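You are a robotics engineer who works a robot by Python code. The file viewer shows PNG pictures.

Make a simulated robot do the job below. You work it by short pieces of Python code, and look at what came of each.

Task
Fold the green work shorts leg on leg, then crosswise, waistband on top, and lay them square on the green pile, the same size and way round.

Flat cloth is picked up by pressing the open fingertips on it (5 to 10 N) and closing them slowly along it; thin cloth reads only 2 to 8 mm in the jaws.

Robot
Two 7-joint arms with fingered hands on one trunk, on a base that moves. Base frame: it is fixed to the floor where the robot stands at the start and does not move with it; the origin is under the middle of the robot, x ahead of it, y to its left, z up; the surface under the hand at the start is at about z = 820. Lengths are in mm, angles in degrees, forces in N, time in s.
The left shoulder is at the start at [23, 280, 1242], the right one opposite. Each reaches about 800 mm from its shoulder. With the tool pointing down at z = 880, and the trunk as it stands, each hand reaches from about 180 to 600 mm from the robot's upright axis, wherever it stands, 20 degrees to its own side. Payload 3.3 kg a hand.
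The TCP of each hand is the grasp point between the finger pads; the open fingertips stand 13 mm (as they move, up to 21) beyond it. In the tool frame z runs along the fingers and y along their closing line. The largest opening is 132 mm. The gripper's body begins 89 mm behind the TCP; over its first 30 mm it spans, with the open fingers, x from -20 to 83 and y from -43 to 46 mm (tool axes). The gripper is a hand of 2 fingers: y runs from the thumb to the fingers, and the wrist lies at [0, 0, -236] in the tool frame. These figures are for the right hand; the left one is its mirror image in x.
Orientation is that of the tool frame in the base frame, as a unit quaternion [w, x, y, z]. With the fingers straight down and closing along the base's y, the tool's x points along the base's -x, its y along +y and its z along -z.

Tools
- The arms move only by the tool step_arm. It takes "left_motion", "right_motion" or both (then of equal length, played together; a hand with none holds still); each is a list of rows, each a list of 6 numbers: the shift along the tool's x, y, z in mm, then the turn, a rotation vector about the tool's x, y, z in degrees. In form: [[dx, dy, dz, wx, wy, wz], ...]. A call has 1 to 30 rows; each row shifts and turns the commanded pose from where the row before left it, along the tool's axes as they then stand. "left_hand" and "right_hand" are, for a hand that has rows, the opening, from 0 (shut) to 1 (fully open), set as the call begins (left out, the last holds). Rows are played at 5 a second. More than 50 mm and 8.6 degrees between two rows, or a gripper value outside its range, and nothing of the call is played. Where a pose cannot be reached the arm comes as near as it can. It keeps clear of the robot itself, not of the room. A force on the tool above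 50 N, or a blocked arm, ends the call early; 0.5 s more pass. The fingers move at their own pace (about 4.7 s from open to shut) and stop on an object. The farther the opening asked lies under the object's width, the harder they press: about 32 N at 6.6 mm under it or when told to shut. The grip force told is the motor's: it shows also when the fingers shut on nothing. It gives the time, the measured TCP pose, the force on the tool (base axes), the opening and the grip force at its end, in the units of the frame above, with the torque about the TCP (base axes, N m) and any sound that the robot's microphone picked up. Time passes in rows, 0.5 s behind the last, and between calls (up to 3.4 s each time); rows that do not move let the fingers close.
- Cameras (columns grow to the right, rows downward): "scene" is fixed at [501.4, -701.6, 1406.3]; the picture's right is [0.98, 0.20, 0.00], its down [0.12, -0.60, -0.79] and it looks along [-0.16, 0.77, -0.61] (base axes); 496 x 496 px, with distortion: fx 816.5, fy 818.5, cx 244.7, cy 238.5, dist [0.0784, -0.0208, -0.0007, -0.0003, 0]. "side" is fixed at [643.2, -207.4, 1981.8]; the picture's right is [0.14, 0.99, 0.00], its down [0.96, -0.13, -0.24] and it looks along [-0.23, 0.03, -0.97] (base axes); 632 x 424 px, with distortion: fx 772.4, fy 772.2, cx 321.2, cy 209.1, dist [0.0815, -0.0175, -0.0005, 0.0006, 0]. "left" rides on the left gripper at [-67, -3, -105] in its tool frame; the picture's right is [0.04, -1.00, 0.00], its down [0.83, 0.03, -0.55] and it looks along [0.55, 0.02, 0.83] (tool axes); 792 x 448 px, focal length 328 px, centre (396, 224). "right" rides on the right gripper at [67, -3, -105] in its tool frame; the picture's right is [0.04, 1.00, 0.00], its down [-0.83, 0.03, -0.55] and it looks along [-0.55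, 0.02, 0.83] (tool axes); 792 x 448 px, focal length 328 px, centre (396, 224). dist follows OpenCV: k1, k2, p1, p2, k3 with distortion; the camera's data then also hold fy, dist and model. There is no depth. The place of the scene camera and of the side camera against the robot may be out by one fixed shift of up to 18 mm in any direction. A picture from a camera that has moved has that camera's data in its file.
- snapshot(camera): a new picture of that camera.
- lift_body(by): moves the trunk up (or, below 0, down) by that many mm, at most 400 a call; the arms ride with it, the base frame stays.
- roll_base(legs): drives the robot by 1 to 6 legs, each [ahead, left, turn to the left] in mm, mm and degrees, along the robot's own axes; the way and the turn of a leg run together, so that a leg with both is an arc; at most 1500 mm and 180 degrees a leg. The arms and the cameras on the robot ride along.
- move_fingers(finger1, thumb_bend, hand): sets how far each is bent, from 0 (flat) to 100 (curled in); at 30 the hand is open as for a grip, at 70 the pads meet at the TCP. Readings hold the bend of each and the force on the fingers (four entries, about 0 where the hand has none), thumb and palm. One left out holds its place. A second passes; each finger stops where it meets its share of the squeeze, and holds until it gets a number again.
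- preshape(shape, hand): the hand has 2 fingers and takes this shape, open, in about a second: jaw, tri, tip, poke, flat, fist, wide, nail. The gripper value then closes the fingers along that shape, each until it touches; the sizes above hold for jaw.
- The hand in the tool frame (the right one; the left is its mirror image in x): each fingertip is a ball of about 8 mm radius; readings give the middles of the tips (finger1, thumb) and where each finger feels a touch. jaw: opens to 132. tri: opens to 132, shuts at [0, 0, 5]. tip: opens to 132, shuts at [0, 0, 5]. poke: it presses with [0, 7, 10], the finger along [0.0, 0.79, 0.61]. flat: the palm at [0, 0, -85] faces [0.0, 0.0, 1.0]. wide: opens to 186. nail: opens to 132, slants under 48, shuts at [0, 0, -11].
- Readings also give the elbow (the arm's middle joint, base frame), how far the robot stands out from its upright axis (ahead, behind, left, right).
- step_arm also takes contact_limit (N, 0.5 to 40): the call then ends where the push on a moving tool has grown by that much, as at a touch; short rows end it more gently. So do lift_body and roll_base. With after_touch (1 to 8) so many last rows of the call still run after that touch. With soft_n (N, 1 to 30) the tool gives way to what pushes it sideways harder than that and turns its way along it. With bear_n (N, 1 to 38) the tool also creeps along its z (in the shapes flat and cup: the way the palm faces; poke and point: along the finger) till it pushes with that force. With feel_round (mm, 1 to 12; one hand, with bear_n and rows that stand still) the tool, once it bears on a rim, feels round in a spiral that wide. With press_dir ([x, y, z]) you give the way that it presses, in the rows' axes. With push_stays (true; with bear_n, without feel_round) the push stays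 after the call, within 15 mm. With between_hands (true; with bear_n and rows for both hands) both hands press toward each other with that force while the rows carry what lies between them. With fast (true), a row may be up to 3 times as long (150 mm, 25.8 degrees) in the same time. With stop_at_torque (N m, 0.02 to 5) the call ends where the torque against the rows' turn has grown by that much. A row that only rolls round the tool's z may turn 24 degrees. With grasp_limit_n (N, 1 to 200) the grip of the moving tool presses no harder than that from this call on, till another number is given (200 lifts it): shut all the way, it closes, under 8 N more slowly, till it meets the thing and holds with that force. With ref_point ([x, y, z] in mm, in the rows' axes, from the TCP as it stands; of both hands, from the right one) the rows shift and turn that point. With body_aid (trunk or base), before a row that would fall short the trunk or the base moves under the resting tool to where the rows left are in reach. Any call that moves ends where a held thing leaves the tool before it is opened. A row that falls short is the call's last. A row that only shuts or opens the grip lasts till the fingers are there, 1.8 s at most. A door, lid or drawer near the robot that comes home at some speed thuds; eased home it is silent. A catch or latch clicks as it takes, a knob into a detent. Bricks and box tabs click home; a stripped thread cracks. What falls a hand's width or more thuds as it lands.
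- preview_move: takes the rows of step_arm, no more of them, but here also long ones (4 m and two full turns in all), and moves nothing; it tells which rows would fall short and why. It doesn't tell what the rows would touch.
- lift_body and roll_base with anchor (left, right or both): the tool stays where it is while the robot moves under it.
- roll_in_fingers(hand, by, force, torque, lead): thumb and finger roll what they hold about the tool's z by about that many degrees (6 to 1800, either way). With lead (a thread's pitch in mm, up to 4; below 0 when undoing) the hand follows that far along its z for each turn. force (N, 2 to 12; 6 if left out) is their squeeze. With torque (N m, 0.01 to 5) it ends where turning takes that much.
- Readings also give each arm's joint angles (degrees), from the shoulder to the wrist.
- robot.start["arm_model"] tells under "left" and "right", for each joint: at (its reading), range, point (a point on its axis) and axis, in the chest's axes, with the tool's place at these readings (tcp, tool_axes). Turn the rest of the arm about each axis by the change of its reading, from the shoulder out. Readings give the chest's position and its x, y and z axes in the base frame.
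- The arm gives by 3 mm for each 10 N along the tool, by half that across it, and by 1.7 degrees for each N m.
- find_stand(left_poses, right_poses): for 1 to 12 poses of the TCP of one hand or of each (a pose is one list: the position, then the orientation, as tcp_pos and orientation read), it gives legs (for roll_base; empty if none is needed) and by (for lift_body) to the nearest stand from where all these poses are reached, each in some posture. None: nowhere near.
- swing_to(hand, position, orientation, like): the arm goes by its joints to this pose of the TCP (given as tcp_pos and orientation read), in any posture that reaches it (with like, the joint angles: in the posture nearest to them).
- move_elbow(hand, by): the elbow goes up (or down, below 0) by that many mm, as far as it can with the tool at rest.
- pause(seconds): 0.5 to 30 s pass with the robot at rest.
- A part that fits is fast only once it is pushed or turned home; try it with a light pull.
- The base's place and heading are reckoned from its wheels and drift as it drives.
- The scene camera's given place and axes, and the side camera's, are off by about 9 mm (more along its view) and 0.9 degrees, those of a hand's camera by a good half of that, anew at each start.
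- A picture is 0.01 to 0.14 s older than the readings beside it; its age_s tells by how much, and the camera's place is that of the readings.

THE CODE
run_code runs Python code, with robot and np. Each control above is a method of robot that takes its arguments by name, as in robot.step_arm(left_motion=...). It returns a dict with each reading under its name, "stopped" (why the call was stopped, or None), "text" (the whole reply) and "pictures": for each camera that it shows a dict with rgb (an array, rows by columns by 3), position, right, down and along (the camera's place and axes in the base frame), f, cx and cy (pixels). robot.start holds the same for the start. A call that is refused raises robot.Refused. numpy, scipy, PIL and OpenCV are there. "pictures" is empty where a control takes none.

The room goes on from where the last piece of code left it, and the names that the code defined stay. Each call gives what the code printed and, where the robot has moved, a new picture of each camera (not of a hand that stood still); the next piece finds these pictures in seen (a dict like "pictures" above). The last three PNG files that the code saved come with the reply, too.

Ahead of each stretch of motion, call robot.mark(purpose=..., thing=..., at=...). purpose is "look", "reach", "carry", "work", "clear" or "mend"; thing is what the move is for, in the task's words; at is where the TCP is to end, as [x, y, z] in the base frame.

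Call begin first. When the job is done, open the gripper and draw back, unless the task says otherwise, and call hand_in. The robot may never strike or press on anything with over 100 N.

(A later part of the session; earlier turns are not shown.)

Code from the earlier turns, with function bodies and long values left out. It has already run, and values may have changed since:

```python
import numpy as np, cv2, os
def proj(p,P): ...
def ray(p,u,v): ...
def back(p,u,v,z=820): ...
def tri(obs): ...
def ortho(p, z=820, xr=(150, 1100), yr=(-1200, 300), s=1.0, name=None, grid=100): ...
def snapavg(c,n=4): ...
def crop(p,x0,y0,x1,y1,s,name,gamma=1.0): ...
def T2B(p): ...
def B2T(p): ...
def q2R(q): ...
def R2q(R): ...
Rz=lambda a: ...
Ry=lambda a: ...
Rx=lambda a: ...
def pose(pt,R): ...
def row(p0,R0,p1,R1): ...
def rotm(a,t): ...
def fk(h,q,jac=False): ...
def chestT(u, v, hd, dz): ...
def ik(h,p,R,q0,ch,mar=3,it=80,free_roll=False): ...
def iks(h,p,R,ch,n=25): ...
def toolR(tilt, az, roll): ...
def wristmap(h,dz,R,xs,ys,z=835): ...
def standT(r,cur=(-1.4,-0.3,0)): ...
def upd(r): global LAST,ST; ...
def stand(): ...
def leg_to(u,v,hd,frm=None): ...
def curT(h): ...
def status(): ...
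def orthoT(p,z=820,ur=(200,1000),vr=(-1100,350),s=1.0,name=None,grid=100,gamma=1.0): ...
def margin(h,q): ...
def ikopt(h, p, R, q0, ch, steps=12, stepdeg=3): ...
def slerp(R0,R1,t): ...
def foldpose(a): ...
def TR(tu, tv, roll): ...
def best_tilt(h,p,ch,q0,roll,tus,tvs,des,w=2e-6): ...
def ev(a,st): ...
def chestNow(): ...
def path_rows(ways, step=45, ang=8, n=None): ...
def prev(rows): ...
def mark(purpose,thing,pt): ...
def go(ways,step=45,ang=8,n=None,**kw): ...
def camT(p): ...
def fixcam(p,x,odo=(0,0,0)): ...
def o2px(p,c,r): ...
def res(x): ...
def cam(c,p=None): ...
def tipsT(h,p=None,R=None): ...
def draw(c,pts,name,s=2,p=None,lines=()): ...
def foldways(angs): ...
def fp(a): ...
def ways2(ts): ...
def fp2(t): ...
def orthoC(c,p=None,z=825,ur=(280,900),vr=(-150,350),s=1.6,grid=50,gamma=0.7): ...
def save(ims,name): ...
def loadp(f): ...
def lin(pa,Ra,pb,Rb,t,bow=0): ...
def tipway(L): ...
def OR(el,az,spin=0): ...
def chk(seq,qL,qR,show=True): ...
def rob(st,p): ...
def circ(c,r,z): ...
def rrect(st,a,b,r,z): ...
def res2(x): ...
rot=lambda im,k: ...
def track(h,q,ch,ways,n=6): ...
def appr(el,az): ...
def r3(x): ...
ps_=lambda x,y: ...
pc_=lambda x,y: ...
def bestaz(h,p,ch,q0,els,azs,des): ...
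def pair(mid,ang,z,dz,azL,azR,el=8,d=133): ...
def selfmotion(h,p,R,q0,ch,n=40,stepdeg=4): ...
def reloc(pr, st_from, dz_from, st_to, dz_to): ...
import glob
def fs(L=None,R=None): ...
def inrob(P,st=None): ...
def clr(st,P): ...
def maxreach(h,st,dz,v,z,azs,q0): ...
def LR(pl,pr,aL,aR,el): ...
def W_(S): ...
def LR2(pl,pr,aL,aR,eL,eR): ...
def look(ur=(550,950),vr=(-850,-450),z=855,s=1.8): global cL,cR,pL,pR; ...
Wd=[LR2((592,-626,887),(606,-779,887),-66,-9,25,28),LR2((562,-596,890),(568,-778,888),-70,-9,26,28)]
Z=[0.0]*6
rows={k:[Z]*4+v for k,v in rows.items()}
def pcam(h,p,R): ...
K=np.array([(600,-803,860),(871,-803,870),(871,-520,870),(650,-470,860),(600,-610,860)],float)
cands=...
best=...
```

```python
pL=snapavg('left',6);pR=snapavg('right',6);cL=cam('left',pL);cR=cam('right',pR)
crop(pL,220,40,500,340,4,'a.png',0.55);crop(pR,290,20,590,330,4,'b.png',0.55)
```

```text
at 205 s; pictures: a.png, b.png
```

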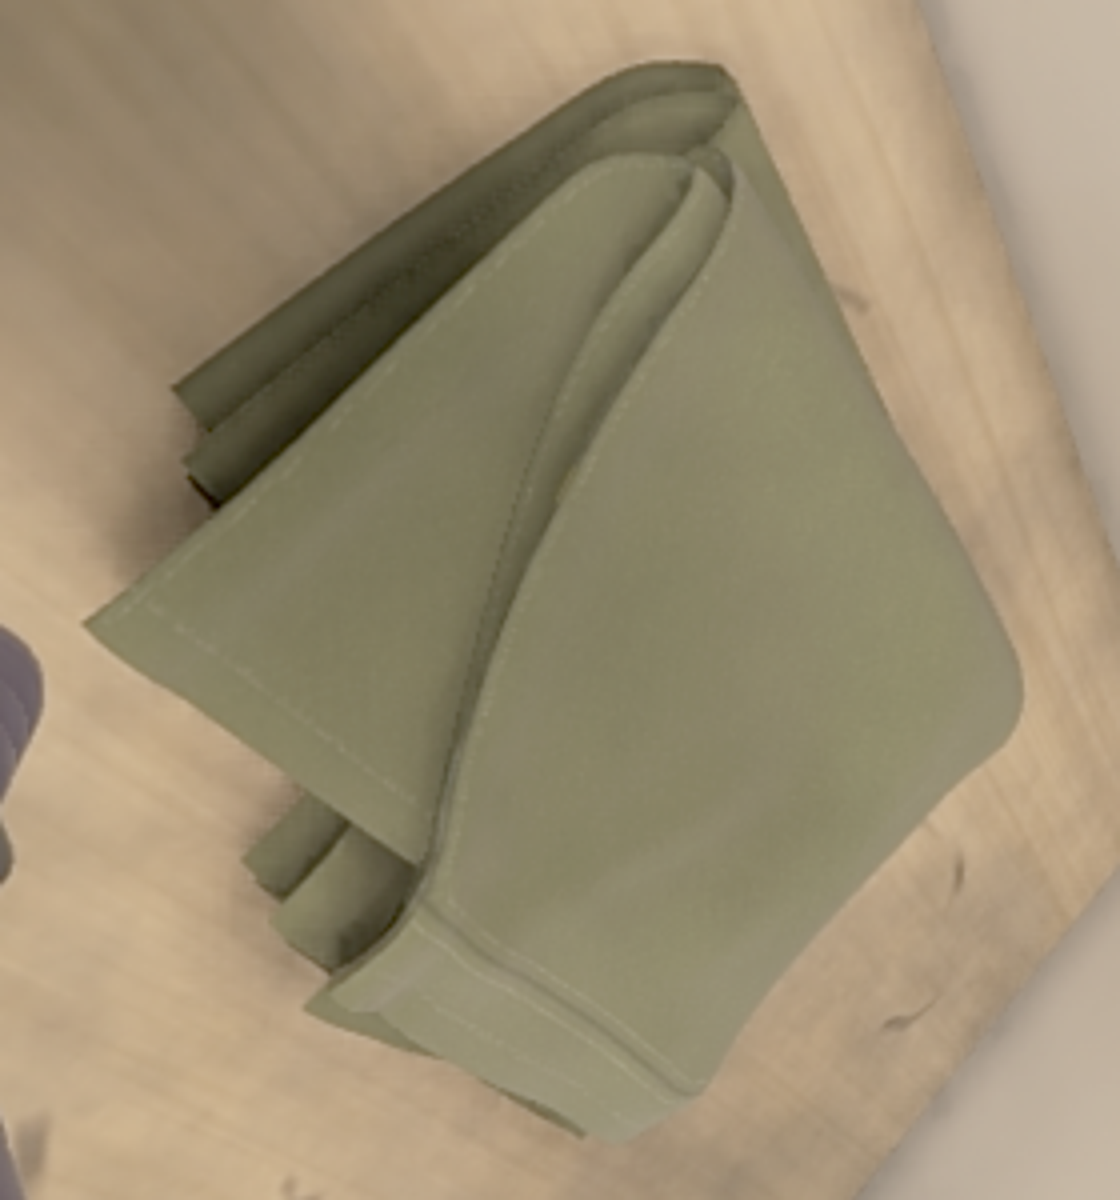

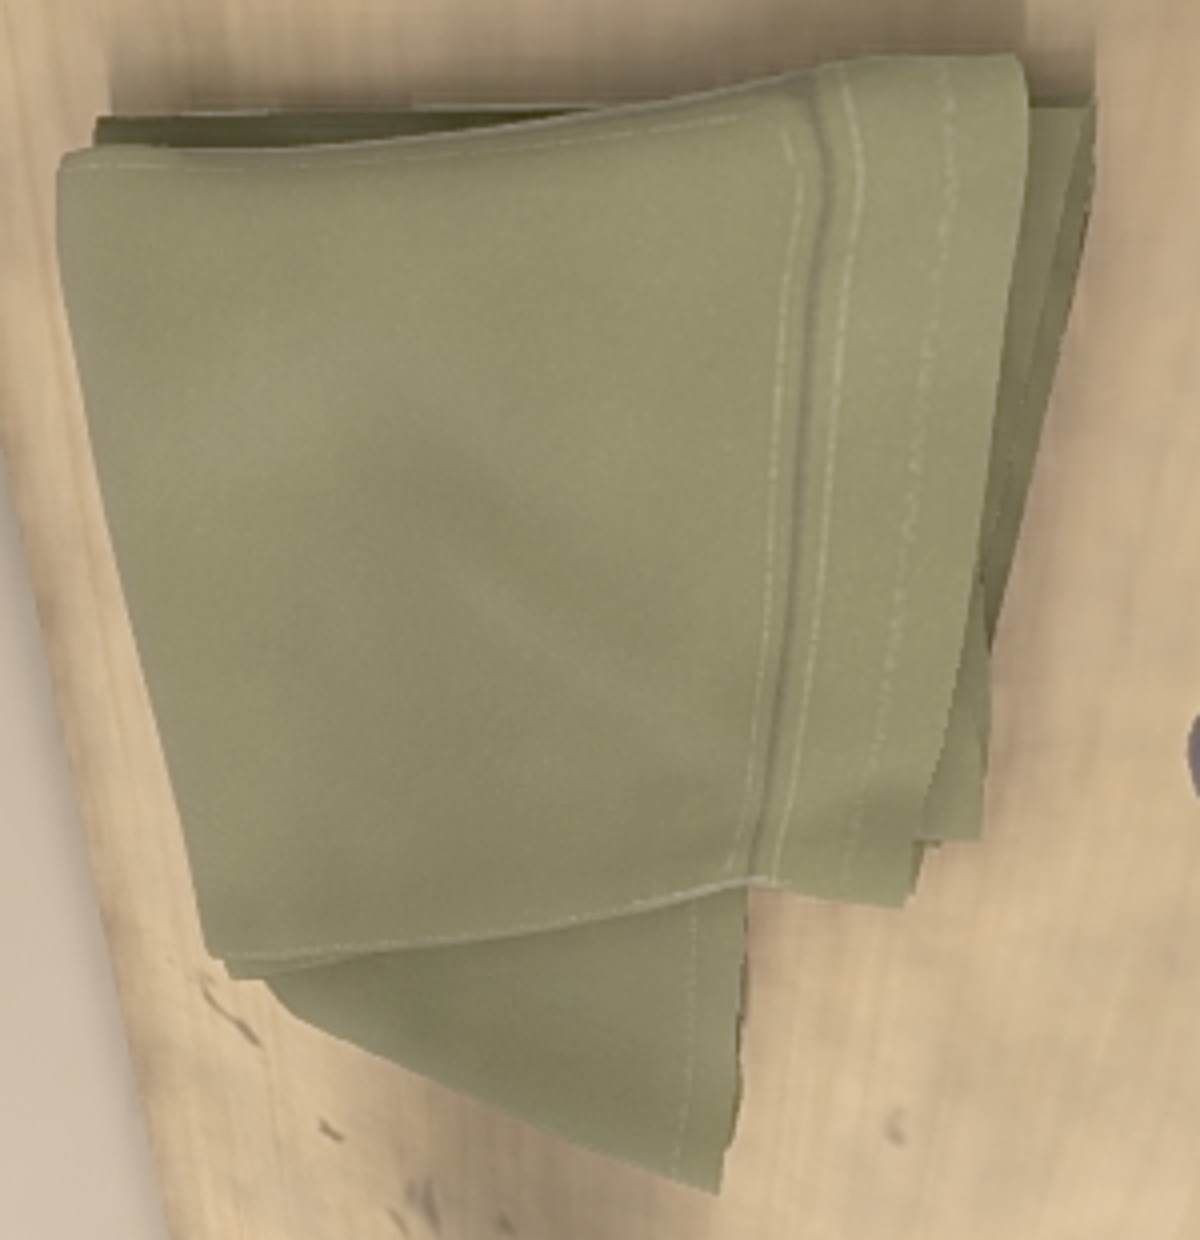

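```python
f=lambda a:(220+(a[0]+.5)/4-.5,40+(a[1]+.5)/4-.5);g=lambda b:(290+(b[0]+.5)/4-.5,20+(b[1]+.5)/4-.5)
for nm,a,b in[('hem outer',(82,622),(720,1193)),('waist top outer',(328,1000),(905,907)),('waist lower outer',(303,1008),(980,838)),('waist spine',(622,1142),(1020,55)),('band seam spine',(703,1090),(815,70)),('band seam outer',(420,895),(752,880)),('fold left',(730,165),(210,955)),('fold right',(1015,735),(60,160))]:
    X,e=tri([(cL,*f(a)),(cR,*g(b))]);print(nm,X.round(),np.round(e,1))
print('pile far right',back(cR,*g((97,115)),850).round(),'near right',back(cR,*g((1093,105)),845).round())
print('pile far left',back(cL,*f((740,100)),848).round(),'hem corner',back(cL,*f((182,465)),845).round(),back(cL,*f((170,387)),827).round(),'waist left',back(cL,*f((275,925)),845).round())
fr=sorted(glob.glob('pics/*_right.png'))
for x in fr[::-1]:
    p=loadp(x.split('/')[1])
    if abs(B2T(p['position'])[2]-937)<8 and B2T(p['position'])[0]<500: break
print(x,B2T(p['position']));pLow=p
crop(p,300,300,480,448,7,'a.png',0.45)
crop(pL,230,50,420,210,6,'b.png',0.4)
```

```text
hem outer [ 649. -494.  868.] [0.6 0.6]
waist top outer [ 607. -624.  874.] [1.1 1.1]
waist lower outer [ 596. -637.  854.] [0.7 0.7]
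waist spine [ 616. -810.  859.] [1.4 1.4]
band seam spine [ 652. -809.  872.] [0.4 0.4]
band seam outer [ 647. -621.  876.] [0.5 0.5]
fold left [ 848. -525.  878.] [1.4 1.4]
fold right [ 844. -794.  888.] [2.9 2.9]
pile far right [ 870. -803.  850.] near right [ 604. -801.  845.]
pile far left [ 876. -530.  848.] hem corner [ 691. -494.  845.] [ 704. -485.  827.] waist left [ 610. -613.  845.]
pics/465_right.png [ 467.8 -829.4  940.4]
at 205 s; pictures: a.png, b.png
```

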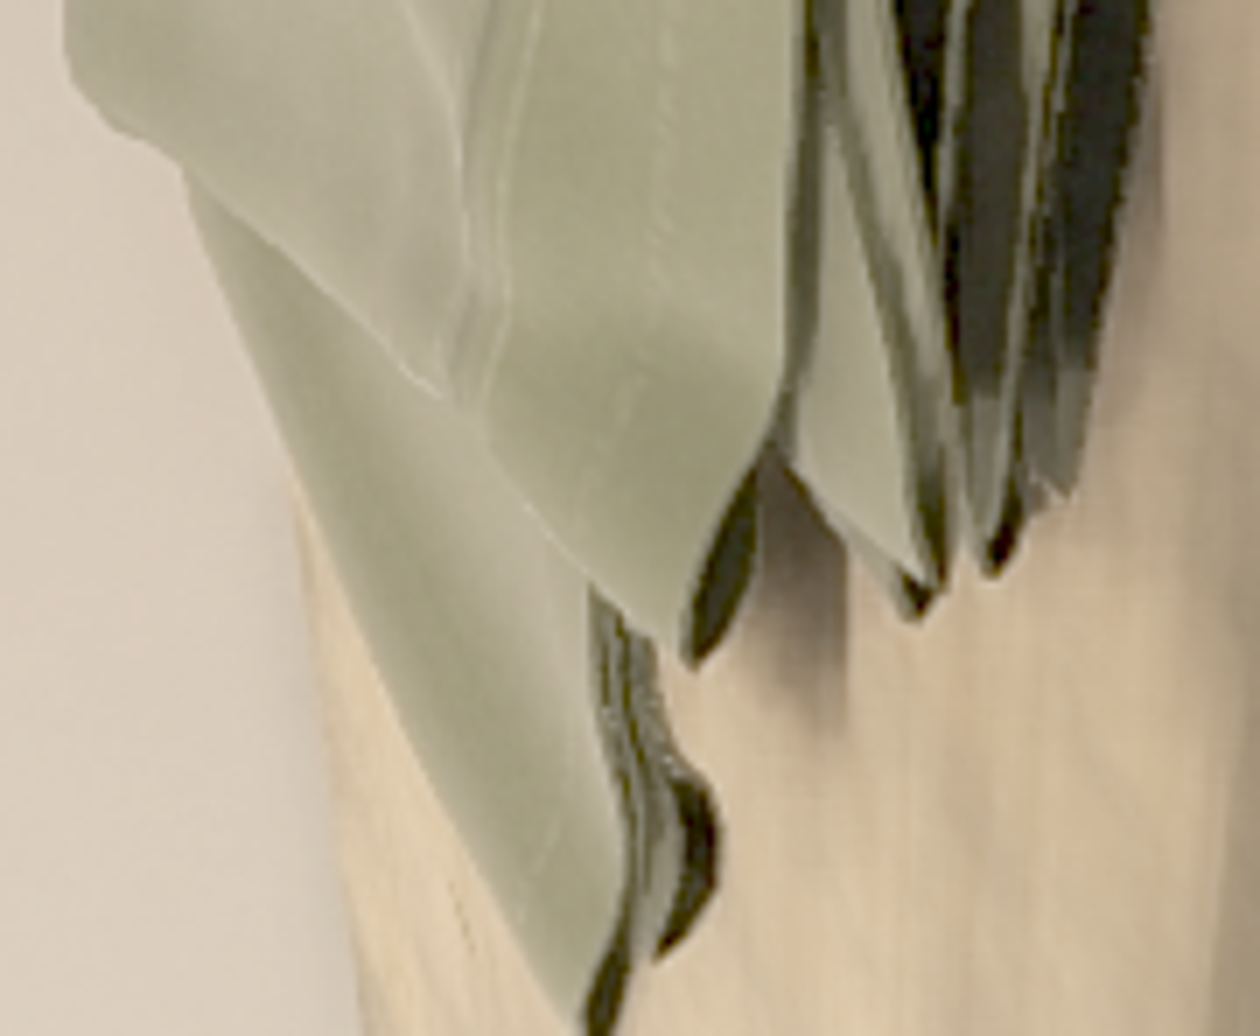

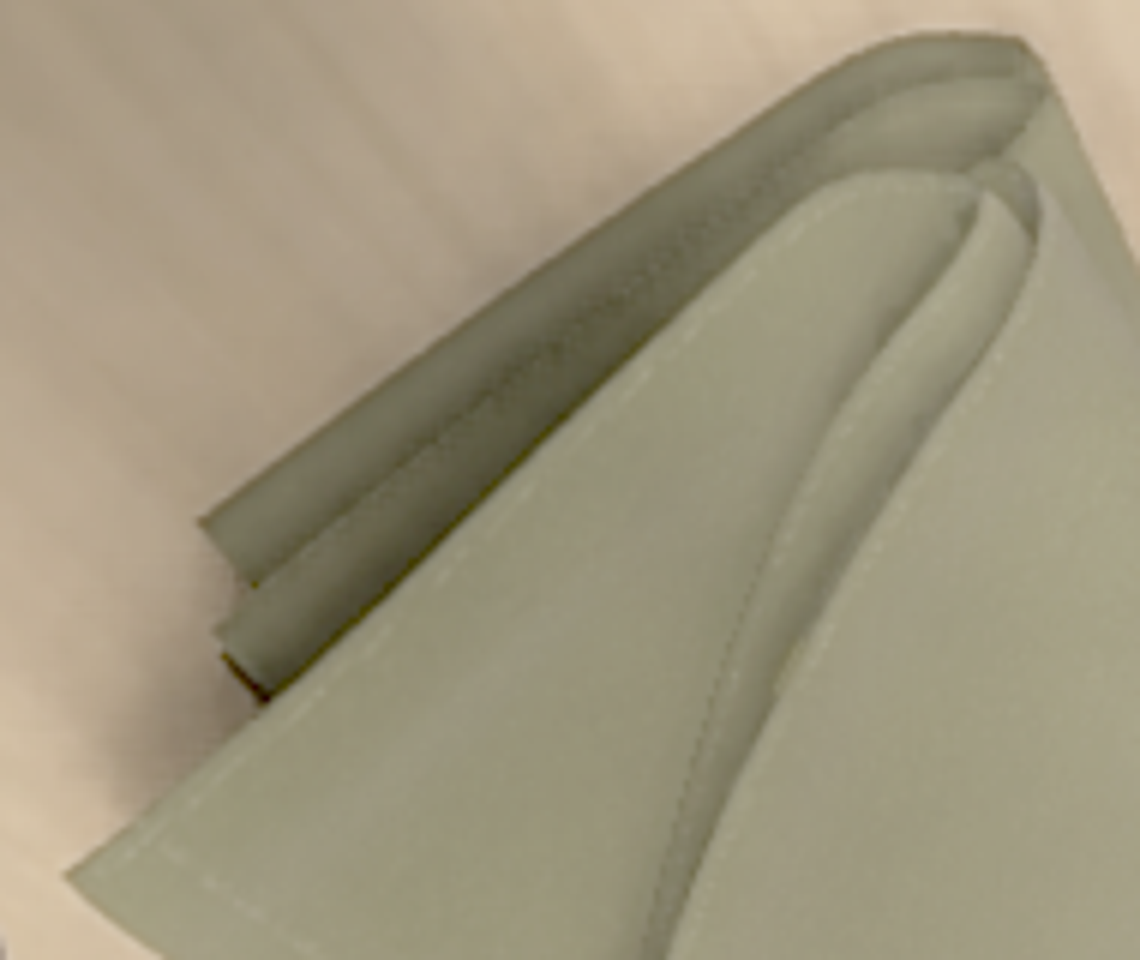

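Request:
hand_in()

```text
Handed in.
```

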